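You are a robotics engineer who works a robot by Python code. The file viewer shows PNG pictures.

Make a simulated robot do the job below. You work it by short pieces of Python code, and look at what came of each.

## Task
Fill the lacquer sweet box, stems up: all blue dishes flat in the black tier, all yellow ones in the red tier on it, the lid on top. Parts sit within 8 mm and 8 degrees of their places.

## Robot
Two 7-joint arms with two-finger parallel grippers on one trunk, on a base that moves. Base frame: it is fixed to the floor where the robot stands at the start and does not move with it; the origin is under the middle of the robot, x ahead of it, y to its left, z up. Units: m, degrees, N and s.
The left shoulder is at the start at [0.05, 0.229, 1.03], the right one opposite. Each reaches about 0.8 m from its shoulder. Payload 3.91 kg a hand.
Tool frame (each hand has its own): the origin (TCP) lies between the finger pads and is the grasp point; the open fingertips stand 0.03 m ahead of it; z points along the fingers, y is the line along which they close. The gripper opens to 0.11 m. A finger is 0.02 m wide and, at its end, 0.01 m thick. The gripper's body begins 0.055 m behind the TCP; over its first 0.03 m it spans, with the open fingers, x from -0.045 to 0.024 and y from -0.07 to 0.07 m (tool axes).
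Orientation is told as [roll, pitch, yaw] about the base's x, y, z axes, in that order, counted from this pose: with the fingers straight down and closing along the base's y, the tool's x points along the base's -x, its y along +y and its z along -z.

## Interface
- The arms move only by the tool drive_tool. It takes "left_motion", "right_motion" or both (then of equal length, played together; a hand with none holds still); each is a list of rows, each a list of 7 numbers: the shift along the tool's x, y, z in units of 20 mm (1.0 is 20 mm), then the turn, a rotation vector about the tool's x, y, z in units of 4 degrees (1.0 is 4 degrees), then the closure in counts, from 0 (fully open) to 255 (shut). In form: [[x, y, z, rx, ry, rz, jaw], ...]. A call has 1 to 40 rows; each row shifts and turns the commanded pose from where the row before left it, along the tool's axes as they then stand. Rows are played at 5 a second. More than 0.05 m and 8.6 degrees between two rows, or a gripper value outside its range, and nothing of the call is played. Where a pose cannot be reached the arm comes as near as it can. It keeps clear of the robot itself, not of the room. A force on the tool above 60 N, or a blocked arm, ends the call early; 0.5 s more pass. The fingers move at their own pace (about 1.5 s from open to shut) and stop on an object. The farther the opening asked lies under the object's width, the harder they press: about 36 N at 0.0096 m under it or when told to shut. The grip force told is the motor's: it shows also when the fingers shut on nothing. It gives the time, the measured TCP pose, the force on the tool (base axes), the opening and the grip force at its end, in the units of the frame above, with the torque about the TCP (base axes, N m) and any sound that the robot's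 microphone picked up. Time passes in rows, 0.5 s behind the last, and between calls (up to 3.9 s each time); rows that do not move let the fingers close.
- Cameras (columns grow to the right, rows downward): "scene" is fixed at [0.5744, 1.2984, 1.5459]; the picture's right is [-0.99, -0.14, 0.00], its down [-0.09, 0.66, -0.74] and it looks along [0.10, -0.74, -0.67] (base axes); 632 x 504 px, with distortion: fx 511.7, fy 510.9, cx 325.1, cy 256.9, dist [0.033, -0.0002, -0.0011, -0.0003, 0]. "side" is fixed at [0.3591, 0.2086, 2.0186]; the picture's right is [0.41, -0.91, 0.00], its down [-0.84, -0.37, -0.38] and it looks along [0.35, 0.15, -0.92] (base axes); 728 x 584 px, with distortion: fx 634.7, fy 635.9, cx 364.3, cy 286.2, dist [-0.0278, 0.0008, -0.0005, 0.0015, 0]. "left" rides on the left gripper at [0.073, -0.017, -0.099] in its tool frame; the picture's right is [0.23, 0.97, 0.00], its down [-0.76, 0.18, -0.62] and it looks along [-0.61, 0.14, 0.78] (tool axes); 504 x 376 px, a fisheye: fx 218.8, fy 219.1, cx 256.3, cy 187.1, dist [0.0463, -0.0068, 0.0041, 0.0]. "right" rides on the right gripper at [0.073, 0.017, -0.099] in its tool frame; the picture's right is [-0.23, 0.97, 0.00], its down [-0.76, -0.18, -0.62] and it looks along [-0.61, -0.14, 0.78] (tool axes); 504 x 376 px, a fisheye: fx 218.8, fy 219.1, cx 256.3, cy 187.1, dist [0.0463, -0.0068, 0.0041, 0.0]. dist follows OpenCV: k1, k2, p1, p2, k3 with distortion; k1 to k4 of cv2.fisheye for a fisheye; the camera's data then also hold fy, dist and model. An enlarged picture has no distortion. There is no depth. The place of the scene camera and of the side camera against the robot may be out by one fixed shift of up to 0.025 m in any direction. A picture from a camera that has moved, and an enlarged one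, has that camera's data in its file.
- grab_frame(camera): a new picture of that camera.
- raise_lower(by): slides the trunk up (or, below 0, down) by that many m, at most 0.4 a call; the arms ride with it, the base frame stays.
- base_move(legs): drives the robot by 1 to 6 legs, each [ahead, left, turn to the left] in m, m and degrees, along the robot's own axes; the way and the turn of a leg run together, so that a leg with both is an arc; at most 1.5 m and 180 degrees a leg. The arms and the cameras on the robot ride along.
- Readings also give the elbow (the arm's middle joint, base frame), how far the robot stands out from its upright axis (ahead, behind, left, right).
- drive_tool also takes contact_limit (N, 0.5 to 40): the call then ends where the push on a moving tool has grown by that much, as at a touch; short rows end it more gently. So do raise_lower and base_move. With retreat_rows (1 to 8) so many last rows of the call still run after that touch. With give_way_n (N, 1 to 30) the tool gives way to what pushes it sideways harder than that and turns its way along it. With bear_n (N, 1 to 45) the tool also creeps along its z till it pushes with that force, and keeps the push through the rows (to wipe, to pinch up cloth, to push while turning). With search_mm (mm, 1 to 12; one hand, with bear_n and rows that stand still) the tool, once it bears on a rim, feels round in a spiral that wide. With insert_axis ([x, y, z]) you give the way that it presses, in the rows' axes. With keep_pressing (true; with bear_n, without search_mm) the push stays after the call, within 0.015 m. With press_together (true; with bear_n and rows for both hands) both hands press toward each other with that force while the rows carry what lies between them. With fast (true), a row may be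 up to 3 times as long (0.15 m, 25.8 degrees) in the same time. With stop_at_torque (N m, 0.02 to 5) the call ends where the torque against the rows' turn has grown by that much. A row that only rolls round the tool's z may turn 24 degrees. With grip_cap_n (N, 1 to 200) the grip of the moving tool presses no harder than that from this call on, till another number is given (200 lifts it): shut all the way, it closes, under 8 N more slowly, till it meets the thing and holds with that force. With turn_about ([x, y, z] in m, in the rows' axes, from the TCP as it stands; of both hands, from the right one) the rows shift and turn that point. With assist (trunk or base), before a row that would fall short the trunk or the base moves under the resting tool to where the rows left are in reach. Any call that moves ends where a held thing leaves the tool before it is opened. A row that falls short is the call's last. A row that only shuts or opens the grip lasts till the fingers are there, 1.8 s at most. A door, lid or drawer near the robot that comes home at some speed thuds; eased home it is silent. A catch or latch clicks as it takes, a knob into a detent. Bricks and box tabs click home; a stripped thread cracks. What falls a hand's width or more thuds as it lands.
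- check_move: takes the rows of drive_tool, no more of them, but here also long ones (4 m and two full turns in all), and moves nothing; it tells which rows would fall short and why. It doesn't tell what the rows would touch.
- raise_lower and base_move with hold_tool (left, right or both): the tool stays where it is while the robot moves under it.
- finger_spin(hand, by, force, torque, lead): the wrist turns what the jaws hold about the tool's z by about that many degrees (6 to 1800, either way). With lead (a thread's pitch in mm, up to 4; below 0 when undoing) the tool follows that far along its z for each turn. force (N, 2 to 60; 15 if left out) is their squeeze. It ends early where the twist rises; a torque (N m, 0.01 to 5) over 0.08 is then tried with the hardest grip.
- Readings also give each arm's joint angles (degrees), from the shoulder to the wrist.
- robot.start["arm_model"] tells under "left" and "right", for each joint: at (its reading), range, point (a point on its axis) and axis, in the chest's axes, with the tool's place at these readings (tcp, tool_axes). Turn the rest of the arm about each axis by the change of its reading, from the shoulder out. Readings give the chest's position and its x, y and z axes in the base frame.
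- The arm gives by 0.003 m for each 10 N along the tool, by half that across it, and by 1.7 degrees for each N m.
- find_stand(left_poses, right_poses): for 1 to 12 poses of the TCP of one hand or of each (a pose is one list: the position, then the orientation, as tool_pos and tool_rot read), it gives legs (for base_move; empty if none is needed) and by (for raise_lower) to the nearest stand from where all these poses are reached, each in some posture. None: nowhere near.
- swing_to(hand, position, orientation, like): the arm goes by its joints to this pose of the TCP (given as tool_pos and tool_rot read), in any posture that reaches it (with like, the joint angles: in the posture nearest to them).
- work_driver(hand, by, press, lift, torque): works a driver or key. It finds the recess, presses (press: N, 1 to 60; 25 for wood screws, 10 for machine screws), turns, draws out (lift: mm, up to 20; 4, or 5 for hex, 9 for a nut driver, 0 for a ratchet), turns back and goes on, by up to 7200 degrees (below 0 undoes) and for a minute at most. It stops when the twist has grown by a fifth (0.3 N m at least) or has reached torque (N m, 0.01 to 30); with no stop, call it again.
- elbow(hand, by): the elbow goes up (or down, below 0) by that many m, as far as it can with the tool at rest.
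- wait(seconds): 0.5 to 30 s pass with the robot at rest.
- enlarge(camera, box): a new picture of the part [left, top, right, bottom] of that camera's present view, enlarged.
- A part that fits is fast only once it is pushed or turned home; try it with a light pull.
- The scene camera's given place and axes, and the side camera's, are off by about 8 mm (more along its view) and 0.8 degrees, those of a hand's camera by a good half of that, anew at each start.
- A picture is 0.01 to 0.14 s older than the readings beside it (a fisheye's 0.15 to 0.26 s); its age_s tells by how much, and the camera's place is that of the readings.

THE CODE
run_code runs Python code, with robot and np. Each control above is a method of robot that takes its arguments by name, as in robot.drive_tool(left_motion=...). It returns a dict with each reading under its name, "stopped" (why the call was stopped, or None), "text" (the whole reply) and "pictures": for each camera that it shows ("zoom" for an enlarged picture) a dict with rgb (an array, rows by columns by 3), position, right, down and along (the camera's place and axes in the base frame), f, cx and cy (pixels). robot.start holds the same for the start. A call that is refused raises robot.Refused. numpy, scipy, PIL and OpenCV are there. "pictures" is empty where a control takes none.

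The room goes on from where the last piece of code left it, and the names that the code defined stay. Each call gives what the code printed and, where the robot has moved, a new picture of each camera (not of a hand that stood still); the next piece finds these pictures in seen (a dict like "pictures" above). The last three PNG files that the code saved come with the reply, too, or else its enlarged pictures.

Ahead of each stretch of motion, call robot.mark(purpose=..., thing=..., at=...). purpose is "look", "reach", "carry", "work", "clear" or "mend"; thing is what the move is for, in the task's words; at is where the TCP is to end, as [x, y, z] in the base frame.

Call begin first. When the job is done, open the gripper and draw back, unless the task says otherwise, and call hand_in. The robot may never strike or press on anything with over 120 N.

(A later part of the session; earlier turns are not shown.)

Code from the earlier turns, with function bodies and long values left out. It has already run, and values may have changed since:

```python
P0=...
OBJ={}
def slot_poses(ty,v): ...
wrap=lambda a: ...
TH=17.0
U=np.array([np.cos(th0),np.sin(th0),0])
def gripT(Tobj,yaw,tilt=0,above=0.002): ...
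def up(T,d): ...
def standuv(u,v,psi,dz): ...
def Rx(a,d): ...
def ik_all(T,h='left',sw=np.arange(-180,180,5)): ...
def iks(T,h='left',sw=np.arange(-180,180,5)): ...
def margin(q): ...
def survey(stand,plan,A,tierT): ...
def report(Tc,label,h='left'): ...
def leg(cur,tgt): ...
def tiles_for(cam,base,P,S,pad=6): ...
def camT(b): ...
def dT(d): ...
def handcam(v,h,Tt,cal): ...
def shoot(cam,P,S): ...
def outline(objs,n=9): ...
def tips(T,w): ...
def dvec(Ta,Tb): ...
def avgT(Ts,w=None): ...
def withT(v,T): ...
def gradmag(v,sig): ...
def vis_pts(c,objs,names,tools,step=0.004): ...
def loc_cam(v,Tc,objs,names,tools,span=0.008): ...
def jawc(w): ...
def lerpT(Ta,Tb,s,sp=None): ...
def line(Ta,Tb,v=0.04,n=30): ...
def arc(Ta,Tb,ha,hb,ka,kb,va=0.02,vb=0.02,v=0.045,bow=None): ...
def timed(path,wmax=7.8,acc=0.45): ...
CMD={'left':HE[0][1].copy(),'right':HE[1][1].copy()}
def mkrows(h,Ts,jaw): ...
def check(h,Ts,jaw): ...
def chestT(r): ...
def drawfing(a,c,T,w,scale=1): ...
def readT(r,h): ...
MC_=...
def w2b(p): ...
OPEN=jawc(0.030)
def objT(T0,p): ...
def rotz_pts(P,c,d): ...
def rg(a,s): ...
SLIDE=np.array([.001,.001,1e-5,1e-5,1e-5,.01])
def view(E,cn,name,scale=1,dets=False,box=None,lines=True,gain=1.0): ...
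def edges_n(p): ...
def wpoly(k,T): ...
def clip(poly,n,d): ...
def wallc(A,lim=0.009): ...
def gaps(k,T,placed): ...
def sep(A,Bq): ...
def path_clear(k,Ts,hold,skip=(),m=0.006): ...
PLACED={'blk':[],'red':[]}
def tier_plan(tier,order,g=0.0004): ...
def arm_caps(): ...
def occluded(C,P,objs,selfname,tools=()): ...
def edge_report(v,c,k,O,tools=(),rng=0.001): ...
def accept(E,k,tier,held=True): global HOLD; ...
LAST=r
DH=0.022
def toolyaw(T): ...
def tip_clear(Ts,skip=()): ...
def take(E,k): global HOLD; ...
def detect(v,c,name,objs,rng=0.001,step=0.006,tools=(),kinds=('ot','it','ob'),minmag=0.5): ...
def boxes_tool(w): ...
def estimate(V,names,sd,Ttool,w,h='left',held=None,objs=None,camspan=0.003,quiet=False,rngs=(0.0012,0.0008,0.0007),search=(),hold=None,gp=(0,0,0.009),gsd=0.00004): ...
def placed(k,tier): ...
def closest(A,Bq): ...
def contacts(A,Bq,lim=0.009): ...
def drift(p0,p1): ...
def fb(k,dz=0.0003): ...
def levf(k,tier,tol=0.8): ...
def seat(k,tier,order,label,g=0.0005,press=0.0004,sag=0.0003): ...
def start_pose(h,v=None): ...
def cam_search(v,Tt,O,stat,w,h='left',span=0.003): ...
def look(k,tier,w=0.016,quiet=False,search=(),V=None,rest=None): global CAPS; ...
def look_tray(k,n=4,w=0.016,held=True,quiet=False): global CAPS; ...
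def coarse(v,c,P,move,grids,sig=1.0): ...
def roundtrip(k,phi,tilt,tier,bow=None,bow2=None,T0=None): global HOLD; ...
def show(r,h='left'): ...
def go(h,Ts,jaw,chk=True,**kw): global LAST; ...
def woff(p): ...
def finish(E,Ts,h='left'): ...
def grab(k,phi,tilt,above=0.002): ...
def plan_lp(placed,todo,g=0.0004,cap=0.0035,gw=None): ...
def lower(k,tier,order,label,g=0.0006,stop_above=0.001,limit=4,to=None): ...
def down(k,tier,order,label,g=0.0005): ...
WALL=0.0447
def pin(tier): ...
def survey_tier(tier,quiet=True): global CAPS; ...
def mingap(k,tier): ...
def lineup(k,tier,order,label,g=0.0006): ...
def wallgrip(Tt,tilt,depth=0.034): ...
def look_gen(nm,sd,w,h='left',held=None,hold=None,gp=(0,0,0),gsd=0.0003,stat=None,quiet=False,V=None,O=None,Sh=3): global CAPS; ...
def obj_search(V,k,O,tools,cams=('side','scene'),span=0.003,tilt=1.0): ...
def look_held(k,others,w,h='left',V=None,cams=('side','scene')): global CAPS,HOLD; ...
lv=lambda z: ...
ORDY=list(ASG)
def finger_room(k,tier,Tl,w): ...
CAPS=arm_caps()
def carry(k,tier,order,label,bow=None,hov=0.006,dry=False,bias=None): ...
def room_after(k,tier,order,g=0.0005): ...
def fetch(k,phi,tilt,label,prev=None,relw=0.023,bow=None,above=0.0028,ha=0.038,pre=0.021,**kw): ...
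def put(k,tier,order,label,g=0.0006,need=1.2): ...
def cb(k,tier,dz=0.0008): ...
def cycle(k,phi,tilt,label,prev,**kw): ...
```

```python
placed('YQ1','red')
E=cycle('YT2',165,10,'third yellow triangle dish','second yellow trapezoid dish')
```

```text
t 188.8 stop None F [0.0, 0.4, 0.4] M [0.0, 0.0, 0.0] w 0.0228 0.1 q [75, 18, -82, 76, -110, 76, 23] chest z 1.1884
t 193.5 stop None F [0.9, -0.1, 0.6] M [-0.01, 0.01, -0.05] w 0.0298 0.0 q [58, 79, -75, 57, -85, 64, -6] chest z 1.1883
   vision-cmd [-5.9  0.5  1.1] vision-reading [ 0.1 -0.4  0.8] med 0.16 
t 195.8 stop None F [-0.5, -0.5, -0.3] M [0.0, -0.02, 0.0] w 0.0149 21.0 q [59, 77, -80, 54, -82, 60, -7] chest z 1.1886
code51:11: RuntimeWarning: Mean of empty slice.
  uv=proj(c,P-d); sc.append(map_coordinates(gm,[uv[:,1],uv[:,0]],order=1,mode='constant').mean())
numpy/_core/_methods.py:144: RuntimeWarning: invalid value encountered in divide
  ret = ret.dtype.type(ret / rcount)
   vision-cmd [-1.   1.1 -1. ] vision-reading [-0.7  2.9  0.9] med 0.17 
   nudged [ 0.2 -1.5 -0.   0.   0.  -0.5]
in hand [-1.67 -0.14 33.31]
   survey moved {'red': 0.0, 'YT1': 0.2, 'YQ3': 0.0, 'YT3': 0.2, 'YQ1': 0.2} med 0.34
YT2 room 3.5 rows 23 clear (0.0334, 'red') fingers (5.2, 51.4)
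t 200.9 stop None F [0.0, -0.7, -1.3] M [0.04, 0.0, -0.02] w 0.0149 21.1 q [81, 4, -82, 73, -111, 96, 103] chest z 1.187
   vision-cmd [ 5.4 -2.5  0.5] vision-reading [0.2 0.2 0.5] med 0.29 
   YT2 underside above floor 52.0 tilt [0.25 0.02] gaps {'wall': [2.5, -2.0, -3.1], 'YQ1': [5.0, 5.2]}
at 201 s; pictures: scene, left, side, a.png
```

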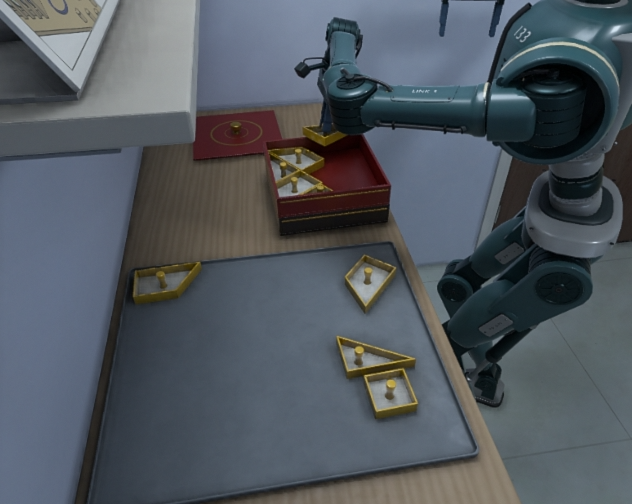

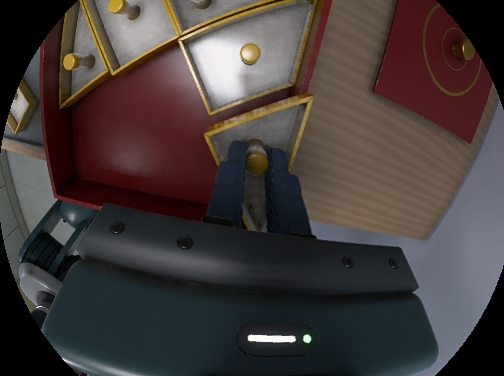

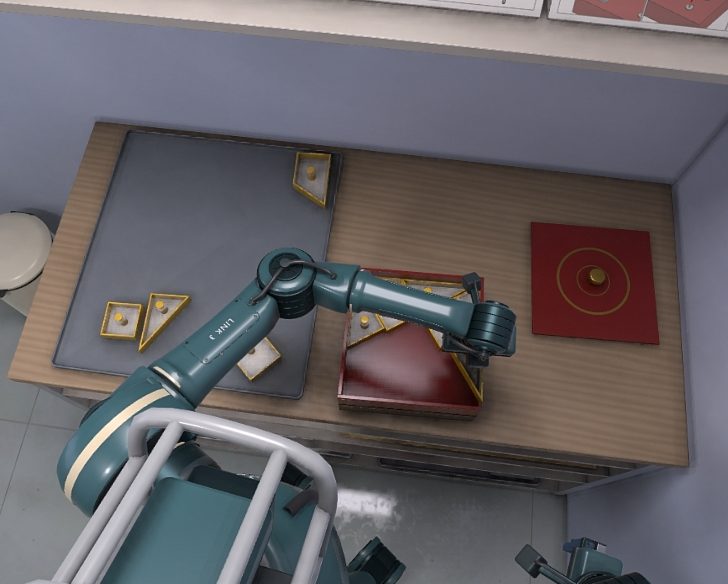

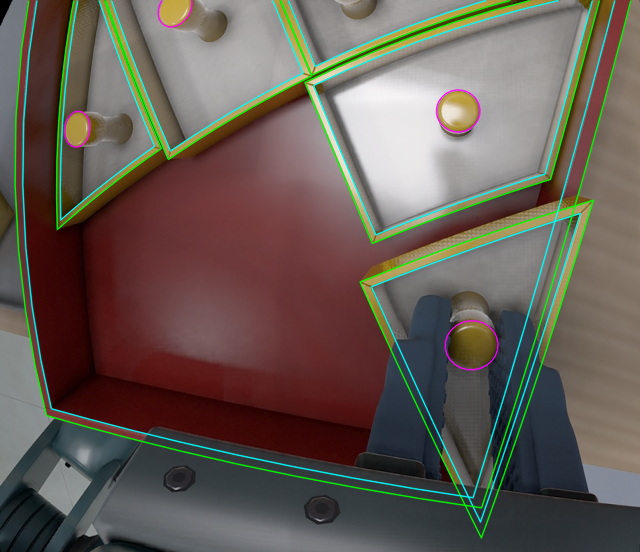

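```python
def look_tray(k,n=4,w=0.016,held=True,quiet=False):
    global CAPS
    CAPS=arm_caps()
    rest=[m for m in P0 if m!=k and m not in PLACED['blk']+PLACED['red']]; cam=(CMD['left']@MC_['left'])[:3,3]
    rest=[m for m in sorted(rest,key=lambda m:np.linalg.norm((OBJ[m][:3,3]-cam)[:2]))[:n] if np.linalg.norm((OBJ[m][:3,3]-cam)[:2])<0.3]; nm=[k]+rest; Pn=outline({m:OBJ[m] for m in nm})
    V={'left':shoot('left',Pn,3),'side':shoot('side',Pn,5),'scene':shoot('scene',Pn,5)}; sd={m:SLIDE for m in nm}
    Ts=start_pose('left',V['left']); nv=len(vis_pts(withT(V['left'],Ts@MC_['left']),OBJ,rest,[(Ts,w)])) if rest else 0
    alone=nv<60; Tt=cam_search(V['left'],Ts,OBJ,rest if(held and not alone) else nm,w)
    if held: sd[k]=np.array([.003,.003,.00005,.001,.001,.05])
    if held and alone:
        E=estimate(V,nm,sd,Tt,w,camspan=0,quiet=True,rngs=(0.0014,0.0012,0.0008,0.0007))
    else: E=estimate(V,nm,sd,Tt,w,held=k if held else None,camspan=0,quiet=quiet)
    finish(E,Ts); view(E,'left','a.png',0.7,gain=1.4); return E
def lower(k,tier,order,label,g=0.0006,stop_above=0.001,limit=4,to=None):
    o,pl=tier_plan(tier,order,g); Tfin,Te,room,Tm=o[k]; zf=-WALL+DH; lev,z0=levf(k,tier); hb=z0-zf; Tl=np.linalg.inv(OBJ[tier])@OBJ[k]
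    corr=(lev(Te if hb>WALL else Tm,z0)-CMD['left'])[:3,3]
    print('room',round(room*1000,2),'corr mm',(corr*1000).round(1),'at rims',gaps(k,Tm,pl),'final',gaps(k,Tfin,pl))
    way=[]
    if hb>WALL:
        way+=[(lerpT(Tl,Te,0.7),hb-0.25*max(hb-WALL-0.002,0.001))]
        if np.linalg.norm(corr)>0.003 and hb>WALL+0.004: way+=[(Te,(hb+WALL+0.002)/2)]
        way+=[(Te,min(hb-0.001,WALL+0.002)),(Te,WALL-0.001),(Te,WALL-0.005),(lerpT(Te,Tm,0.5),WALL-0.009),(Tm,WALL-0.013),(Tm,DH+0.0055)]
    else: way+=[(Tm,hb-0.0008)]
    if to is None:
        way+=[(Tm,DH+0.001),(Tm,DH-0.004),(Tm,DH-0.009),(lerpT(Tm,Tfin,0.4),0.0085),(lerpT(Tm,Tfin,0.8),0.0045),(Tfin,stop_above)]
    else: way+=[(Tm,DH+0.0035)]
    Ts=[lev(T,zf+z) for T,z in way]
    robot.mark(purpose='carry',thing=label,at=w2b(lev(Tfin,zf)[:3,3]))
    return go('left',Ts+[Ts[-1]]*2,255,contact_limit=limit)
print(put('YT2','red',ORDY,'third yellow triangle dish'))
for a in((170,24),(175,27)): roundtrip('YQ2',*a,'red')
report(np.linalg.inv(chestT(LAST))@gripT(OBJ['YQ2'],TH+170,26),'YQ2')
```

```text
room 3.5 corr mm [-1.5  5.5  0. ] at rims {'wall': [1.8, 1.1, 1.0], 'YQ1': [3.9, 3.5]} final {'wall': [2.9, 0.6, 0.6], 'YQ1': [3.2, 2.8]}
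t 203.3 stop None F [0.0, -1.0, -1.4] M [0.01, 0.01, -0.01] w 0.0149 21.6 q [78, 5, -84, 73, -112, 94, 104] chest z 1.187
   vision-cmd [ 0.2  0.8 -0. ] vision-reading [-0.2  0.9 -0.1] med 0.28 
   YT2 underside above floor 25.5 tilt [0.41 0.13] gaps {'wall': [2.3, 1.7, 1.7], 'YQ1': [3.2, 2.8]}
room 3.5 corr mm [-0.1 -0.8 -0. ] at rims {'wall': [1.9, 1.1, 1.0], 'YQ1': [3.9, 3.5]} final {'wall': [2.9, 0.6, 0.6], 'YQ1': [3.2, 2.9]}
t 205.3 stop None F [-0.2, -0.7, 0.3] M [0.04, -0.03, 0.01] w 0.0149 21.9 q [76, 4, -86, 72, -114, 91, 103] chest z 1.187
   vision-cmd [ 0.4 -0.2  0. ] vision-reading [0.  1.1 0.7] med 0.29 
   YT2 underside above floor -0.2 tilt [-0.05  0.03] gaps {'wall': [3.5, 0.1, 0.6], 'YQ1': [2.9, 2.4]}
   room after (0.0005, {'YQ2': 3.5, 'YT4': 3.5, 'YQ4': 2.5, 'YS': 2.3}) best 2.3
(np.float64(-0.00023257762561351703), 2.3, np.float64(2.349491156907793))
YQ2 170 24 place yaw 202 fingers [20.3, 96.5] every row is in reach
YQ2 175 27 place yaw 207 fingers [17.8, 95.3] every row is in reach
YQ2 d 0.578 swivel 30 135 low 30 [50, 29, -13, 45, -156, 69, 12]
at 205 s; pictures: scene, left, side, a.png
```

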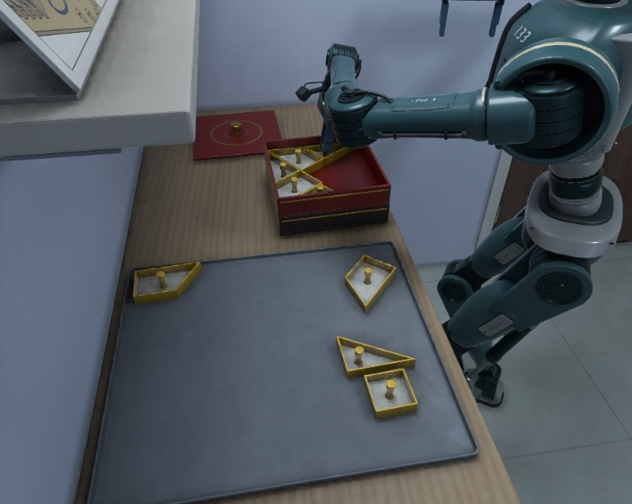

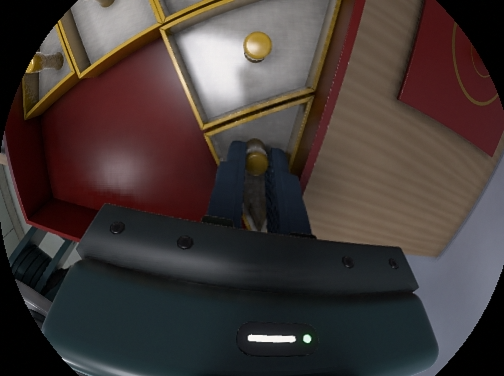

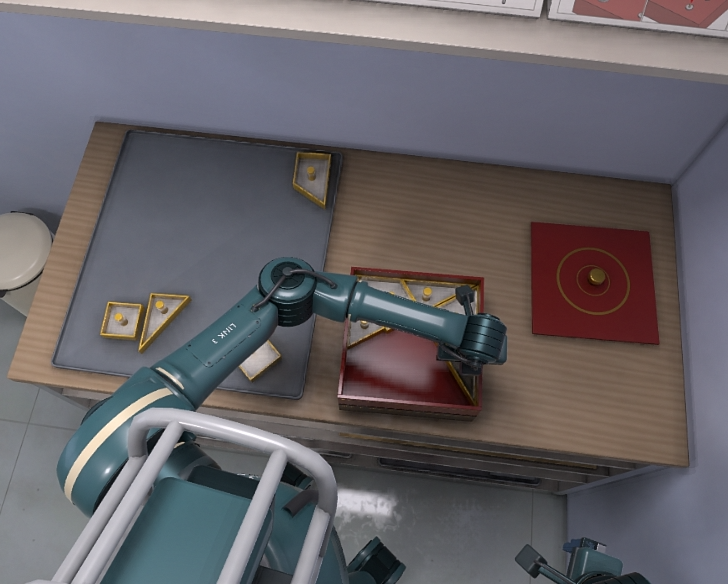

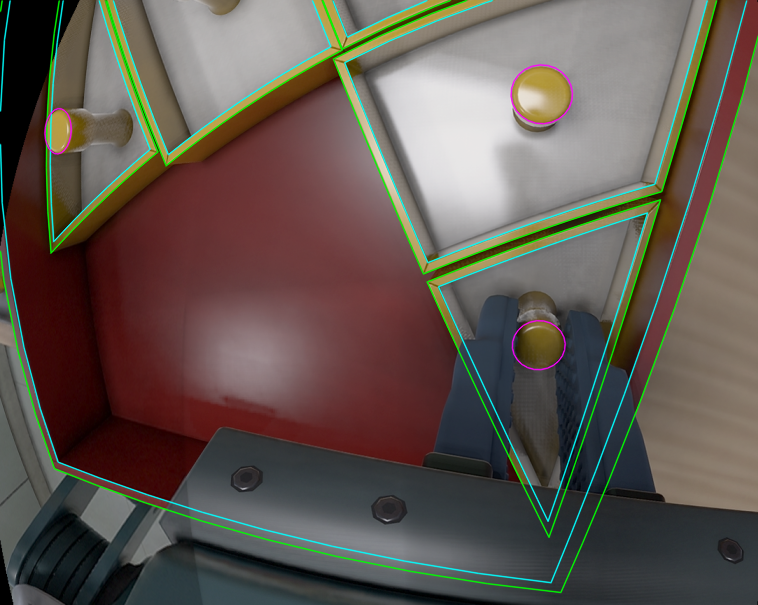

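```python
placed('YT2','red')
E=cycle('YQ2',170,26,'third yellow trapezoid dish','third yellow triangle dish',above=0.001)
```

```text
t 205.9 stop None F [-0.1, -0.2, 0.3] M [0.02, -0.01, 0.01] w 0.0234 0.1 q [76, 4, -86, 72, -114, 91, 103] chest z 1.187
t 210.1 stop None F [-0.2, 0.8, 1.0] M [0.01, 0.01, 0.0] w 0.0304 0.0 q [71, 44, -79, 46, -110, 55, 29] chest z 1.187
   vision-cmd [-4.2  0.1 -1.6] vision-reading [ 0.6 -0.7  1.2] med 0.47 
t 211.9 stop None F [-0.1, 0.1, 0.7] M [0.0, 0.01, 0.0] w 0.015 23.7 q [69, 42, -79, 42, -110, 53, 28] chest z 1.187
   vision-cmd [-0.9  0.9  0.4] vision-reading [ 0.4 -0.   0. ] med 0.44 
   nudged [ 0.3  1.2  0.  -0.  -0.   0. ]
in hand [-3.97 -0.17 34.46]
   survey moved {'red': 0.1, 'YT1': 0.2, 'YQ3': 0.2, 'YT3': 0.2, 'YQ1': 0.3, 'YT2': 0.0} med 0.29
YQ2 room 3.5 rows 19 clear (0.0294, 'red') fingers (19.3, 35.8)
t 216.2 stop None F [-0.7, 0.0, -1.3] M [0.01, -0.02, 0.02] w 0.015 23.4 q [94, 0, -103, 87, -101, 98, 142] chest z 1.1853
   vision-cmd [ 5.  -0.3 -1. ] vision-reading [-0.2  0.8 -0.2] med 0.31 
   YQ2 underside above floor 50.4 tilt [0.23 0.23] gaps {'wall': [3.2, 3.6, 1.9], 'YQ1': [0.6], 'YT2': [0.5, 1.0]}
at 216 s; pictures: scene, left, side, a.png
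```

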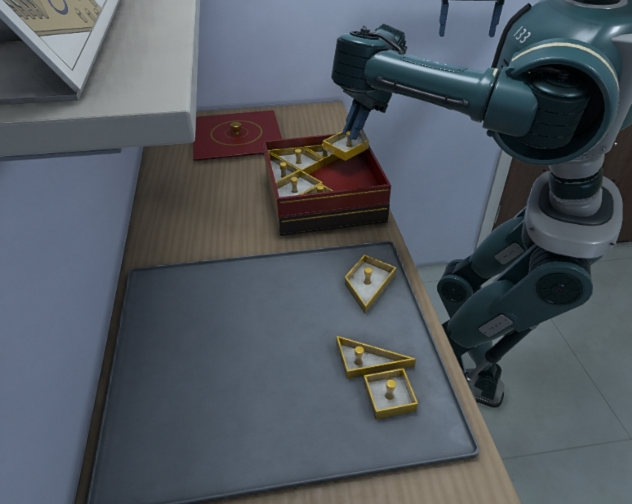

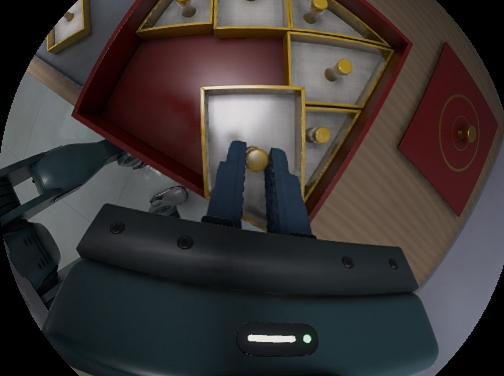

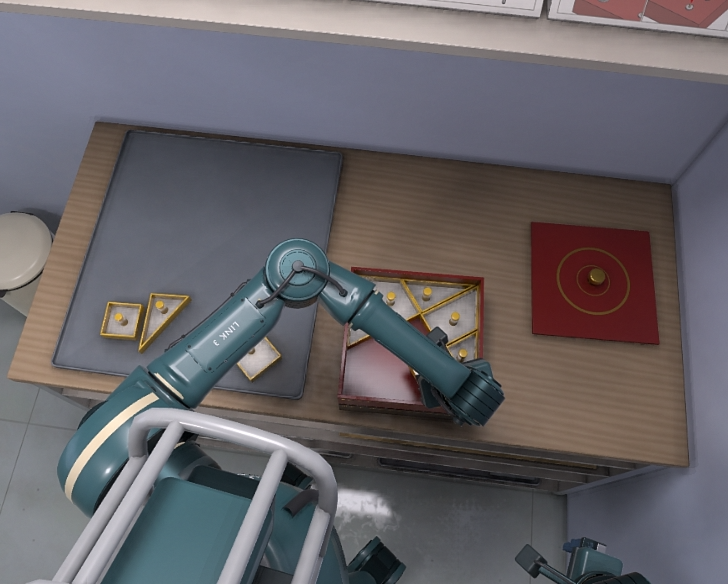

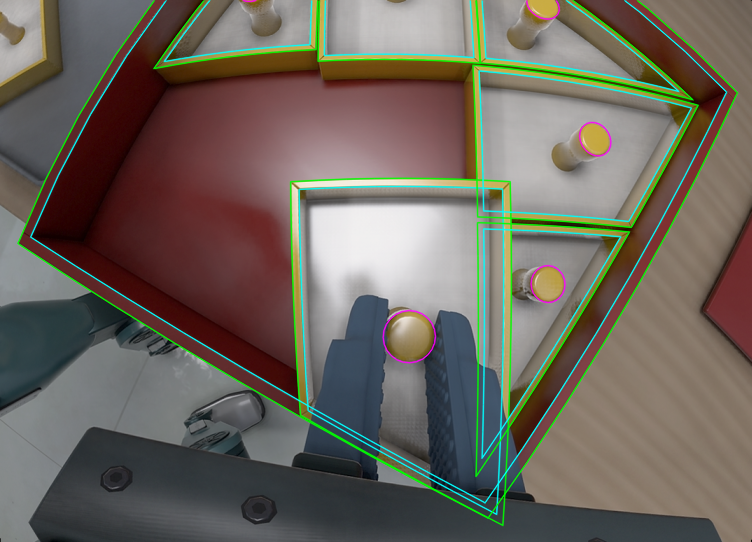

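```python
print(put('YQ2','red',ORDY,'third yellow trapezoid dish'))
for a in((200,0),(170,0),(150,0)): roundtrip('YT4',*a,'red')
```

```text
room 3.5 corr mm [-1.   1.5  0. ] at rims {'wall': [1.1, 1.1, 3.6], 'YQ1': [3.6], 'YT2': [3.5, 3.6]} final {'wall': [0.6, 0.6, 0.6], 'YQ1': [1.4], 'YT2': [1.2, 1.3]}
t 218.4 stop None F [-0.5, 1.1, -2.0] M [-0.01, 0.01, 0.03] w 0.015 23.7 q [92, -1, -105, 87, -102, 96, 144] chest z 1.1853
   vision-cmd [-0.7 -0.2  0.7] vision-reading [ 0.4  0.3 -0.5] med 0.28 
   YQ2 underside above floor 26.2 tilt [0.27 0.2 ] gaps {'wall': [0.6, 0.2, 3.5], 'YQ1': [4.4], 'YT2': [4.3, 4.0]}
room 3.5 corr mm [0.8 0.1 0. ] at rims {'wall': [1.1, 1.1, 3.5], 'YQ1': [3.6], 'YT2': [3.5, 3.7]} final {'wall': [0.6, 0.6, 0.6], 'YQ1': [1.4], 'YT2': [1.3, 1.5]}
t 220.4 stop None F [1.6, 1.9, -0.8] M [0.06, -0.05, -0.07] w 0.015 23.8 q [89, -2, -107, 84, -104, 94, 144] chest z 1.1853
   vision-cmd [-0.4 -0.3  1.1] vision-reading [0.1 1.  0.4] med 0.28 
   YQ2 underside above floor 0.8 tilt [0.1  0.11] gaps {'wall': [0.3, 0.2, 0.4], 'YQ1': [1.6], 'YT2': [1.5, 1.5]}
   room after (0.0005, {'YT4': 3.5, 'YQ4': 2.4, 'YS': 2.4}) best 2.4
(np.float64(0.0007939988050960634), 2.4, np.float64(2.3703918522110756))
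YT4 200 0 place yaw 142 fingers [5.4, 101.3] every row is in reach
YT4 170 0 place yaw 112 fingers [2.8, 102.1] every row is in reach
YT4 150 0 place yaw 92 fingers [4.9, 101.5] every row is in reach
at 220 s; pictures: scene, left, side, a.png
```

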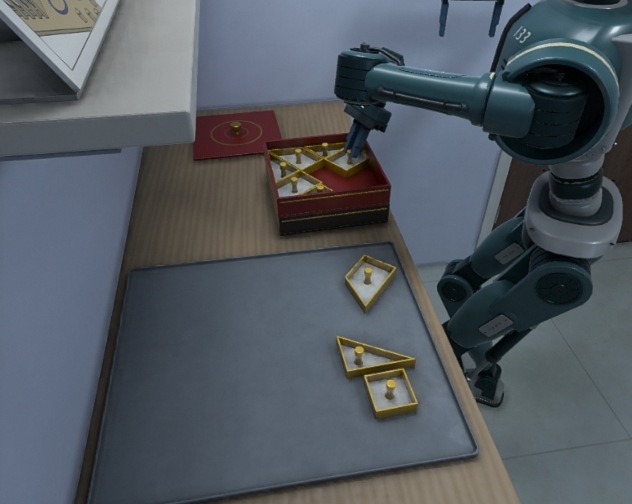

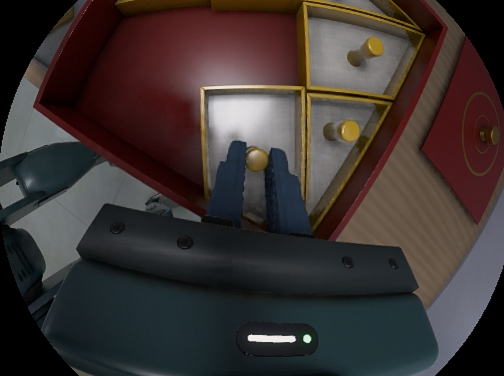

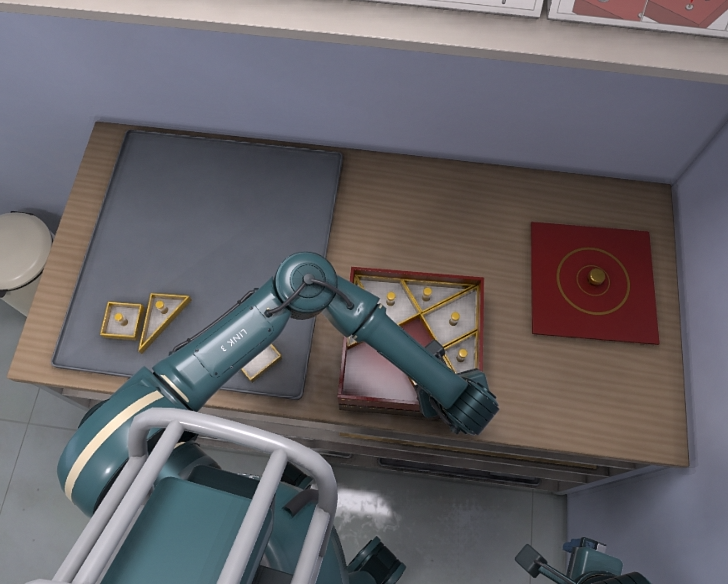

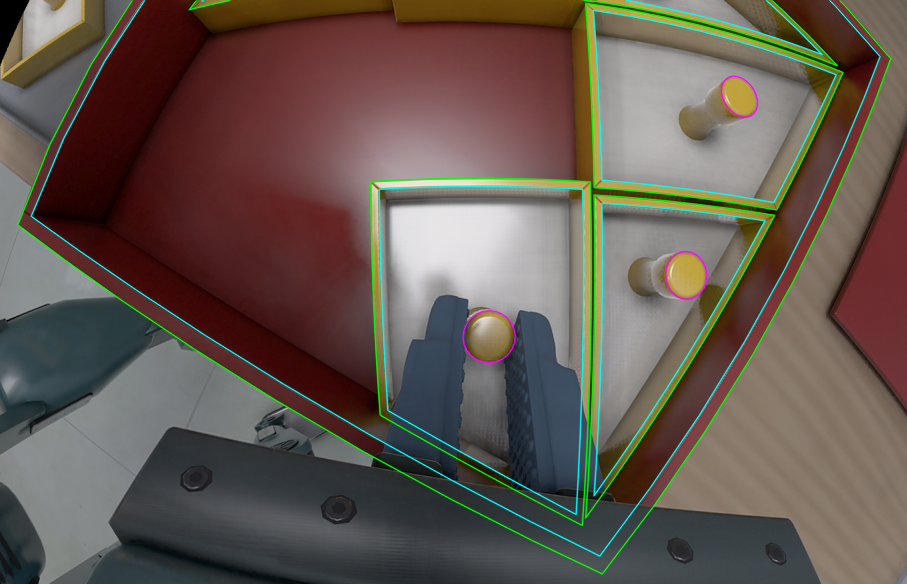

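```python
_fetch=fetch
def fetch(k,phi,tilt,label,prev=None,sink=0,relw=0.023,bow=None,above=0.0028,ha=0.038,pre=0.021,**kw):
    G=gripT(OBJ[k],TH+phi,tilt,above); Gc=up(G,pre); Gc[:3,3]+=fb(k,0)+[0.001,0.0003,0]; T0=up(CMD['left'],-sink); dz=T0[2,3]+ha-(Gc[2,3]+0.028)
    Ts=timed(arc(T0,Gc,ha,0.028,0.025,max(dz,0)+0.018,va=0.02,vb=0.012,bow=bow)); tc=tip_clear(Ts[:-1]); assert tc[0]>0.008,tc
    jw=[jawc(relw) if np.linalg.norm((T-T0)[:3,3])<0.03 else OPEN for T in Ts]
    t=check('left',Ts,jw); assert 'short' not in t,t
    if prev:
        robot.mark(purpose='clear',thing=prev,at=w2b(T0[:3,3]))
        if sink: go('left',[T0,T0],[255,jawc(relw)],chk=False)
        else: go('left',[T0],jawc(relw),chk=False)
    robot.mark(purpose='reach',thing=label,at=w2b(G[:3,3]))
    go('left',Ts+[Gc,Gc],jw+[OPEN,OPEN],chk=False,**kw)
    return grab(k,phi,tilt,above)
def cycle(k,phi,tilt,label,prev,bow2=None,**kw):
    fetch(k,phi,tilt,label,prev=prev,**kw); survey_tier('red')
    carry(k,'red',ORDY,label,bow=bow2); E=look(k,'red',quiet=True); accept(E,k,'red'); assert E['ok']
    return E
placed('YQ2','red')
roundtrip('YT4',202,0,'red',bow=0.04*U,bow2=0.04*U)
E=cycle('YT4',202,0,'last yellow triangle dish','third yellow trapezoid dish',bow=0.04*U,bow2=0.04*U,sink=0.0004)
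```

```text
YT4 202 0 place yaw 144 fingers [5.8, 42.6] every row is in reach
t 221.1 stop None F [-0.6, -0.4, 0.5] M [-0.02, -0.03, -0.02] w 0.023 0.1 q [89, -2, -107, 84, -104, 94, 144] chest z 1.1853
t 225.6 stop None F [0.8, 1.4, 0.7] M [0.03, -0.02, 0.03] w 0.03 0.1 q [97, 113, -118, 117, -103, 71, 62] chest z 1.189
   vision-cmd [-3.3 -0.9 -2.5] vision-reading [ 1.2  0.5 -0.4] med 0.23 
t 227.5 stop None F [-0.2, -0.1, -1.0] M [0.02, -0.03, -0.02] w 0.0148 23.8 q [96, 111, -122, 116, -104, 67, 63] chest z 1.189
   vision-cmd [ 0.4  0.1 -0.3] vision-reading [ 0.8 -0.  -0.1] med 0.23 
   nudged [ 0.  -0.1 -0.  -0.   0.   0. ]
in hand [-0.37 -0.26 32.55]
   survey moved {'red': 0.1, 'YT1': 0.3, 'YQ3': 0.0, 'YT3': 0.0, 'YQ1': 0.0, 'YT2': 0.1, 'YQ2': 0.1} med 0.36
YT4 room 3.5 rows 19 clear (0.0183, 'YS') fingers (6.3, 40.4)
t 231.8 stop None F [-0.7, -0.2, -0.4] M [-0.02, 0.0, 0.01] w 0.0148 23.4 q [95, 23, -101, 106, -88, 80, 80] chest z 1.186
   vision-cmd [ 3.3  0.8 -0.3] vision-reading [ 0.4  0.6 -1. ] med 0.29 
   YT4 underside above floor 51.2 tilt [-0.08 -0.19] gaps {'wall': [2.7, 3.3, 4.9], 'YQ2': [-0.3, -0.6]}
at 232 s; pictures: scene, left, side, a.png
```

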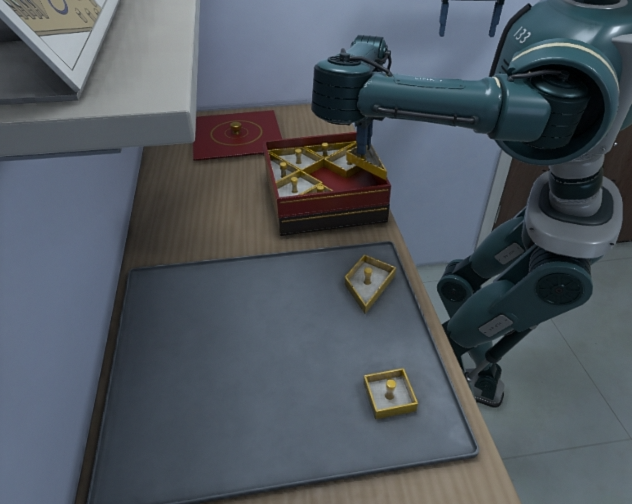

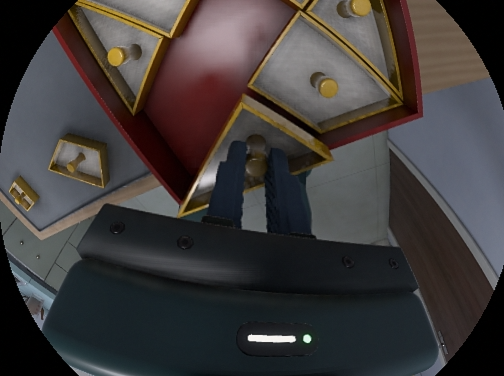

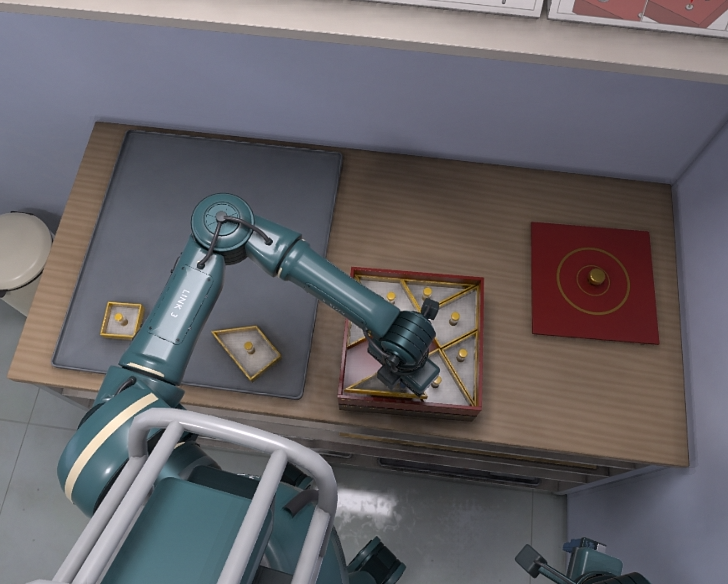

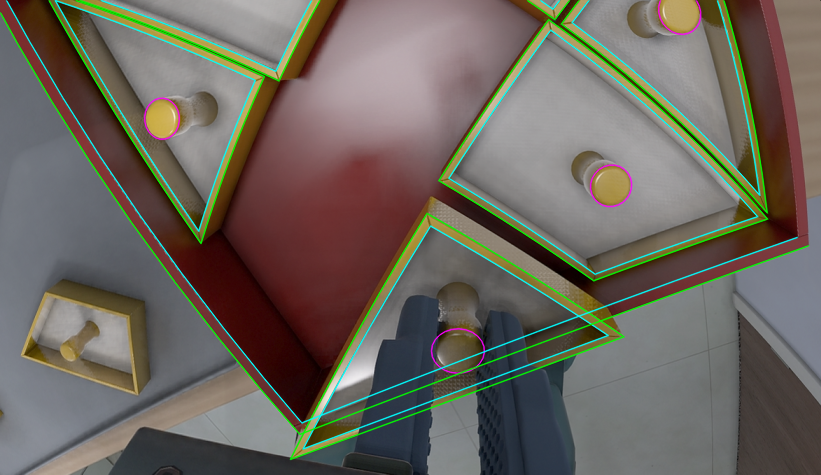

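```python
print(put('YT4','red',ORDY,'last yellow triangle dish'))
for a in((120,0),(100,0),(80,0)): roundtrip('YQ4',*a,'red')
```

```text
room 3.5 corr mm [-0.7  1.7  0. ] at rims {'wall': [1.1, 1.1, 1.5], 'YQ2': [3.5, 3.5]} final {'wall': [0.6, 0.6, 5.2], 'YQ2': [0.6, 0.6]}
t 234.0 stop None F [0.4, 0.6, -0.8] M [-0.01, 0.0, -0.02] w 0.0148 23.4 q [92, 22, -102, 106, -91, 78, 81] chest z 1.186
   vision-cmd [-0.3 -1.5 -0.4] vision-reading [-0.3 -0.5 -0.4] med 0.28 
   YT4 underside above floor 25.1 tilt [ 0.07 -0.18] gaps {'wall': [0.0, 0.3, 2.8], 'YQ2': [3.0, 2.8]}
room 3.5 corr mm [0.4 1.4 0. ] at rims {'wall': [1.1, 1.1, 1.5], 'YQ2': [3.5, 3.5]} final {'wall': [0.6, 0.6, 5.3], 'YQ2': [0.6, 0.6]}
t 236.0 stop None F [0.1, -0.7, 1.3] M [-0.05, -0.04, -0.04] w 0.0148 23.6 q [90, 22, -104, 105, -94, 76, 80] chest z 1.186
   vision-cmd [0.6 1.4 0.1] vision-reading [0.7 0.8 0.7] med 0.29 
   YT4 underside above floor -0.2 tilt [0.03 0.03] gaps {'wall': [2.3, 1.5, 4.1], 'YQ2': [0.5, 1.1, 2.5]}
   room after (0.0005, {'YQ4': 1.8, 'YS': 2.3}) best 2.3
(np.float64(-0.00023938751024127347), 1.8, np.float64(2.3119389992781674))
YQ4 120 0 place yaw 197 fingers [18.8, 54.8] every row is in reach
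YQ4 100 0 place yaw 177 fingers [19.8, 51.1] every row is in reach
YQ4 80 0 place yaw 157 fingers [18.5, 43.8] every row is in reach
at 236 s; pictures: scene, left, side, a.png
```

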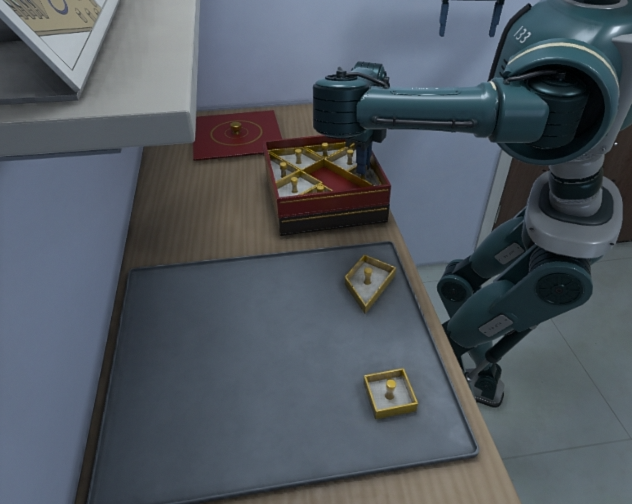

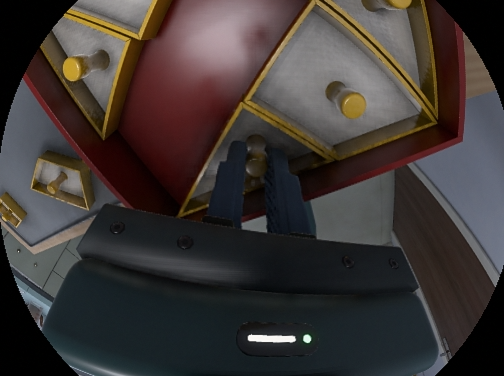

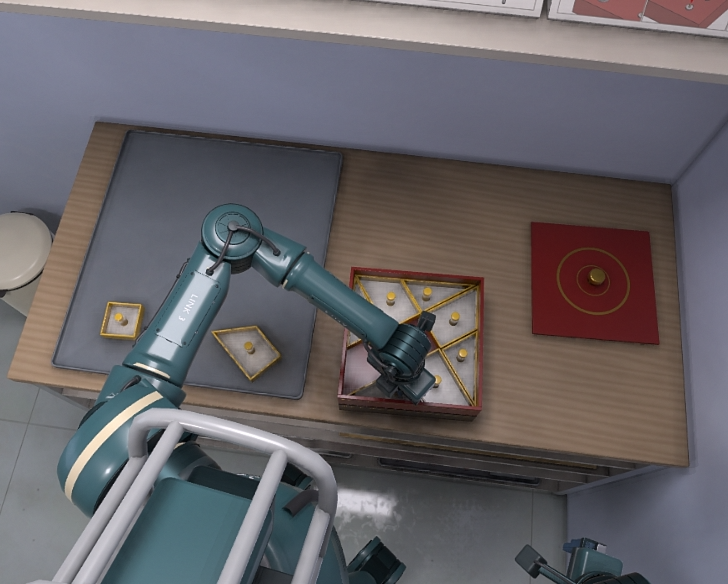

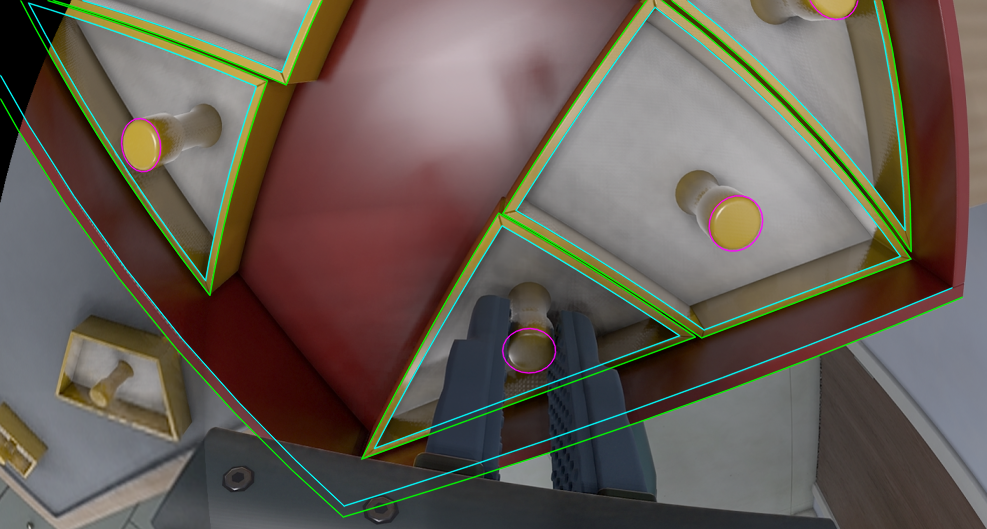

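```python
r,hh=seat('YT4','red',ORDY,'last yellow triangle dish',g=0.0004,press=0.0)
print(room_after('YT4','red',ORDY))
```

```text
corr mm [-1.  -1.4  0.2] aim {'wall': [0.4, 0.4, 5.2], 'YQ2': [0.6, 0.7]}
t 237.0 stop None F [0.7, 1.8, 3.5] M [-0.01, -0.05, -0.07] w 0.0148 23.8 q [90, 22, -104, 105, -94, 76, 81] chest z 1.186
   vision-cmd [ 0.4  0.9 -0.3] vision-reading [0.3 0.6 1.1] med 0.28 
   YT4 underside above floor -0.3 tilt [0.   0.03] gaps {'wall': [1.1, 1.3, 4.6], 'YQ2': [0.8, 0.8]}
(0.0005, {'YQ4': 2.2, 'YS': 2.3})
at 237 s; pictures: scene, side, a.png
```

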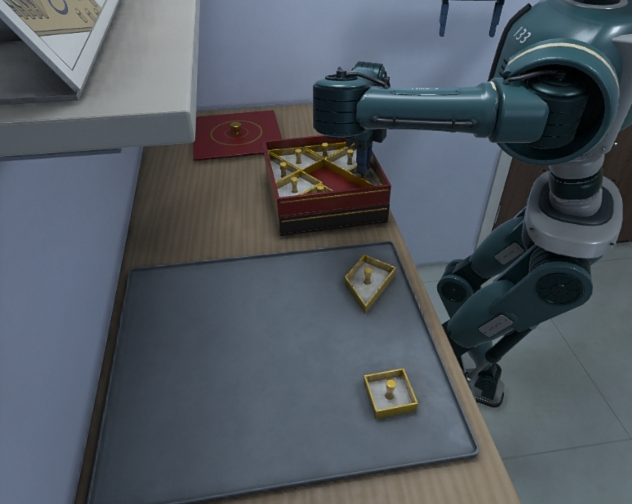

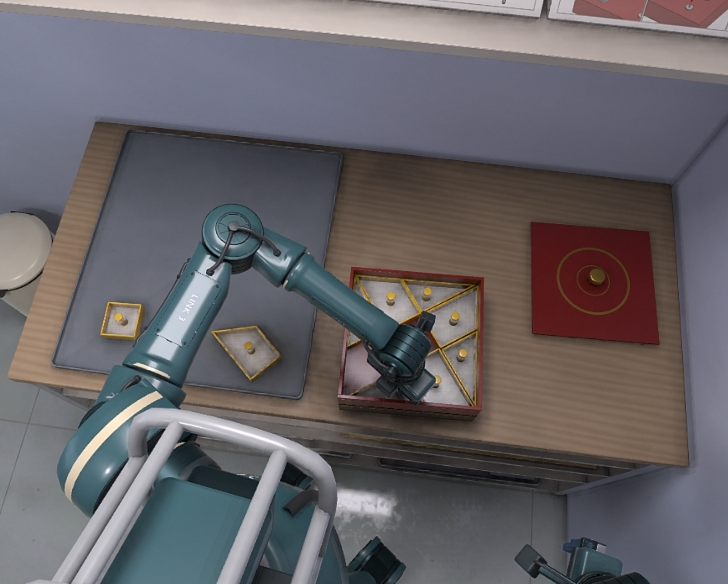

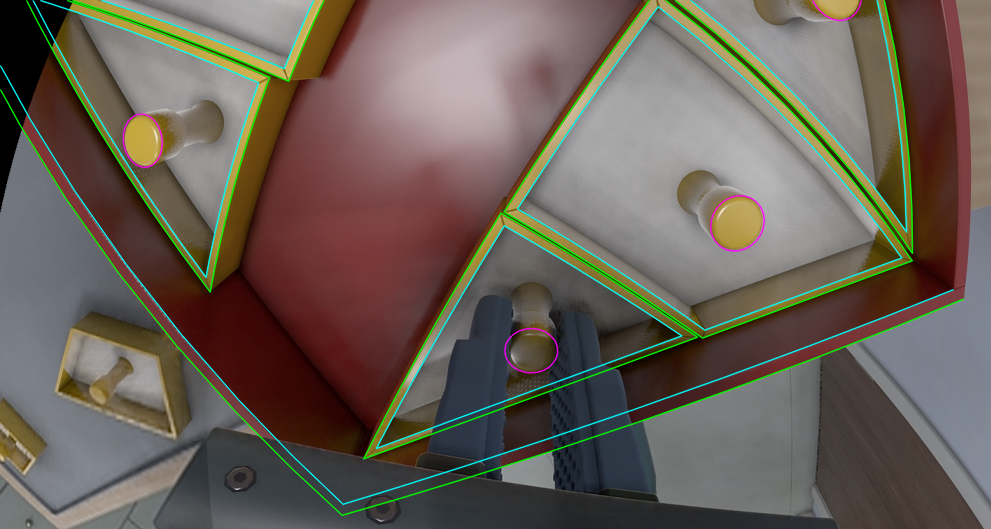

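```python
import inspect
placed('YT4','red')
roundtrip('YQ4',100,0,'red')
E=cycle('YQ4',100,0,'last yellow trapezoid dish','last yellow triangle dish')
```

```text
YQ4 100 0 place yaw 177 fingers [19.8, 37.4] every row is in reach
t 238.0 stop None F [0.1, 0.5, -0.2] M [0.01, -0.01, 0.0] w 0.0231 0.0 q [90, 22, -104, 105, -94, 76, 81] chest z 1.186
t 241.3 stop None F [0.6, 0.2, 0.2] M [0.01, 0.0, 0.01] w 0.03 0.0 q [85, 82, -113, 134, -110, 71, 9] chest z 1.1862
   vision-cmd [-2.9 -4.1  1. ] vision-reading [-0.2  0.5  0.7] med 0.23 
t 243.4 stop None F [0.1, 1.0, -0.2] M [-0.03, -0.04, -0.01] w 0.0151 24.0 q [82, 81, -114, 132, -113, 68, 9] chest z 1.1862
   vision-cmd [ 0.2  1.  -1.5] vision-reading [-0.2 -0.5  0.6] med 0.22 
   nudged [-0.8  0.8 -0.   0.  -0.   0. ]
in hand [ 0.94 -0.36 31.3 ]
   survey moved {'red': 0.1, 'YT1': 0.2, 'YQ3': 0.1, 'YT3': 0.1, 'YQ1': 0.1, 'YT2': 0.1, 'YQ2': 0.2, 'YT4': 0.2} med 0.35
YQ4 room 2.26 rows 17 clear (0.0335, 'red') fingers (20.4, 36.5)
t 247.3 stop None F [-0.2, 0.4, -0.5] M [0.01, 0.01, 0.0] w 0.015 23.6 q [96, 35, -103, 111, -88, 79, 106] chest z 1.1856
   vision-cmd [ 2.8  2.2 -1. ] vision-reading [0.8 0.5 0.2] med 0.41 
   YQ4 underside above floor 50.5 tilt [ 0.03 -0.18] gaps {'wall': [4.4, 2.5, 2.5], 'YT1': [1.4, 2.0], 'YQ3': [-1.2, -1.3], 'YQ2': [4.3], 'YT4': [3.5, 4.0]}
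at 247 s; pictures: scene, left, side, a.png
```

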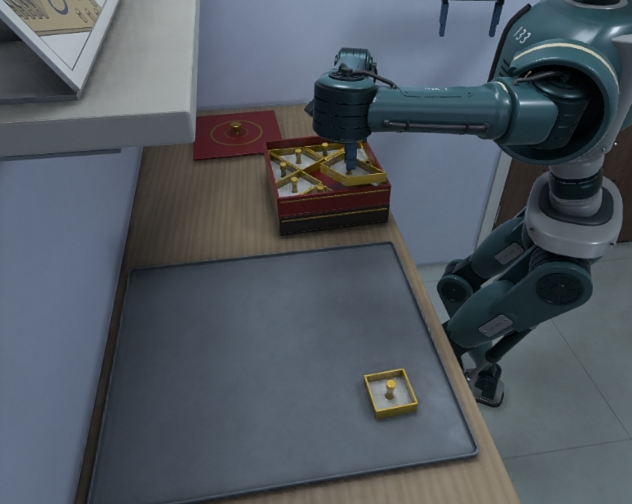

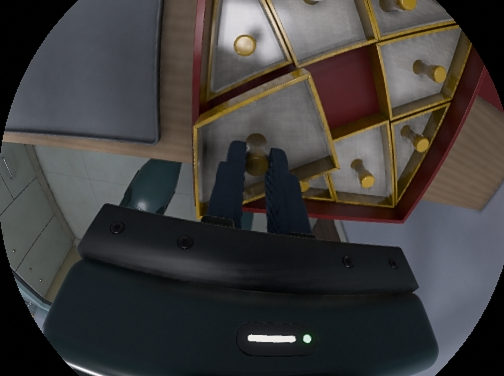

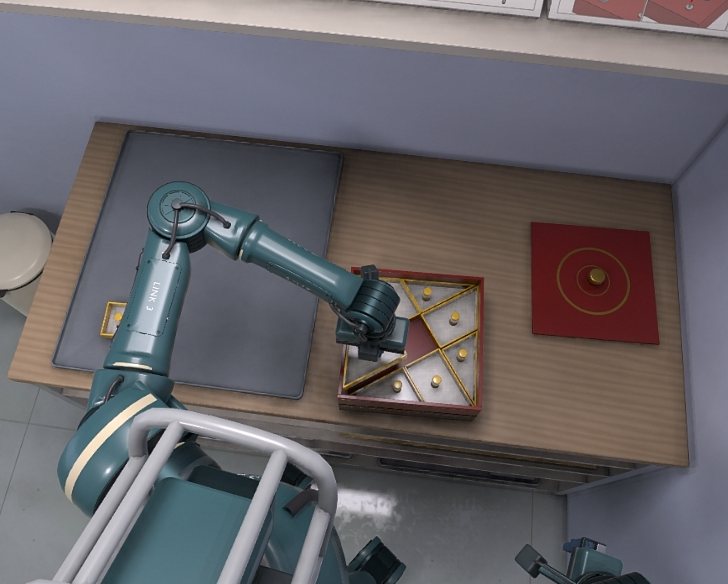

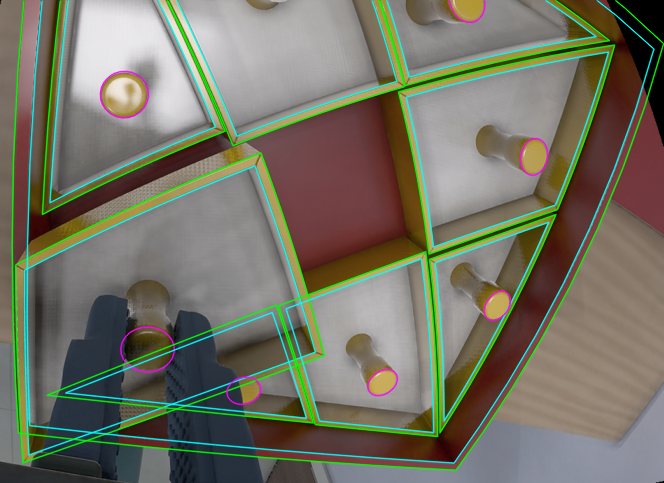

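```python
print(put('YQ4','red',ORDY,'last yellow trapezoid dish'))
```

```text
room 2.12 corr mm [-1.  -0.9 -0. ] at rims {'wall': [1.1, 1.0, 0.6], 'YT1': [2.8, 3.7, 4.6], 'YQ3': [2.1], 'YQ2': [2.9], 'YT4': [2.1, 2.1]} final {'wall': [0.6, 0.6, 0.6], 'YT1': [3.6, 4.1, 4.5], 'YQ3': [2.4], 'YQ2': [2.1], 'YT4': [1.4, 1.8]}
t 249.5 stop None F [-0.3, -0.2, -0.8] M [-0.03, 0.0, -0.02] w 0.015 24.1 q [94, 34, -105, 112, -91, 77, 107] chest z 1.1856
   vision-cmd [0.4 0.3 0.8] vision-reading [-0.6  0.5  0.5] med 0.37 
   YQ4 underside above floor 26.3 tilt [ 0.06 -0.19] gaps {'wall': [1.5, 1.1, 0.5], 'YT1': [2.4, 3.5, 4.4], 'YQ3': [2.1], 'YQ2': [3.4], 'YT4': [2.8, 2.4]}
room 2.16 corr mm [-0.5 -0.2 -0. ] at rims {'wall': [1.2, 0.9, 0.6], 'YT1': [3.0, 3.8, 4.6], 'YQ3': [2.2], 'YQ2': [2.8], 'YT4': [2.2, 2.2, 2.5]} final {'wall': [0.6, 0.6, 0.6], 'YT1': [3.7, 4.3, 4.6], 'YQ3': [2.5], 'YQ2': [2.1], 'YT4': [1.5, 1.8]}
t 251.5 stop None F [0.4, -1.8, 0.1] M [-0.05, -0.03, -0.01] w 0.015 23.5 q [91, 34, -106, 110, -95, 75, 108] chest z 1.1856
   vision-cmd [-0.2 -1.1  0. ] vision-reading [-0.3  0.4  0.3] med 0.39 
   YQ4 underside above floor -0.3 tilt [0.25 0.35] gaps {'wall': [0.1, 1.4, 1.8], 'YT1': [4.8, 5.3, 6.8], 'YQ3': [2.1], 'YQ2': [0.9], 'YT4': [0.1, 0.8]}
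   room after (0.0005, {'YS': 2.1}) best 2.4
(np.float64(-0.0002522693946460097), 2.1, np.float64(2.3660125330950375))
at 252 s; pictures: scene, left, side, a.png
```

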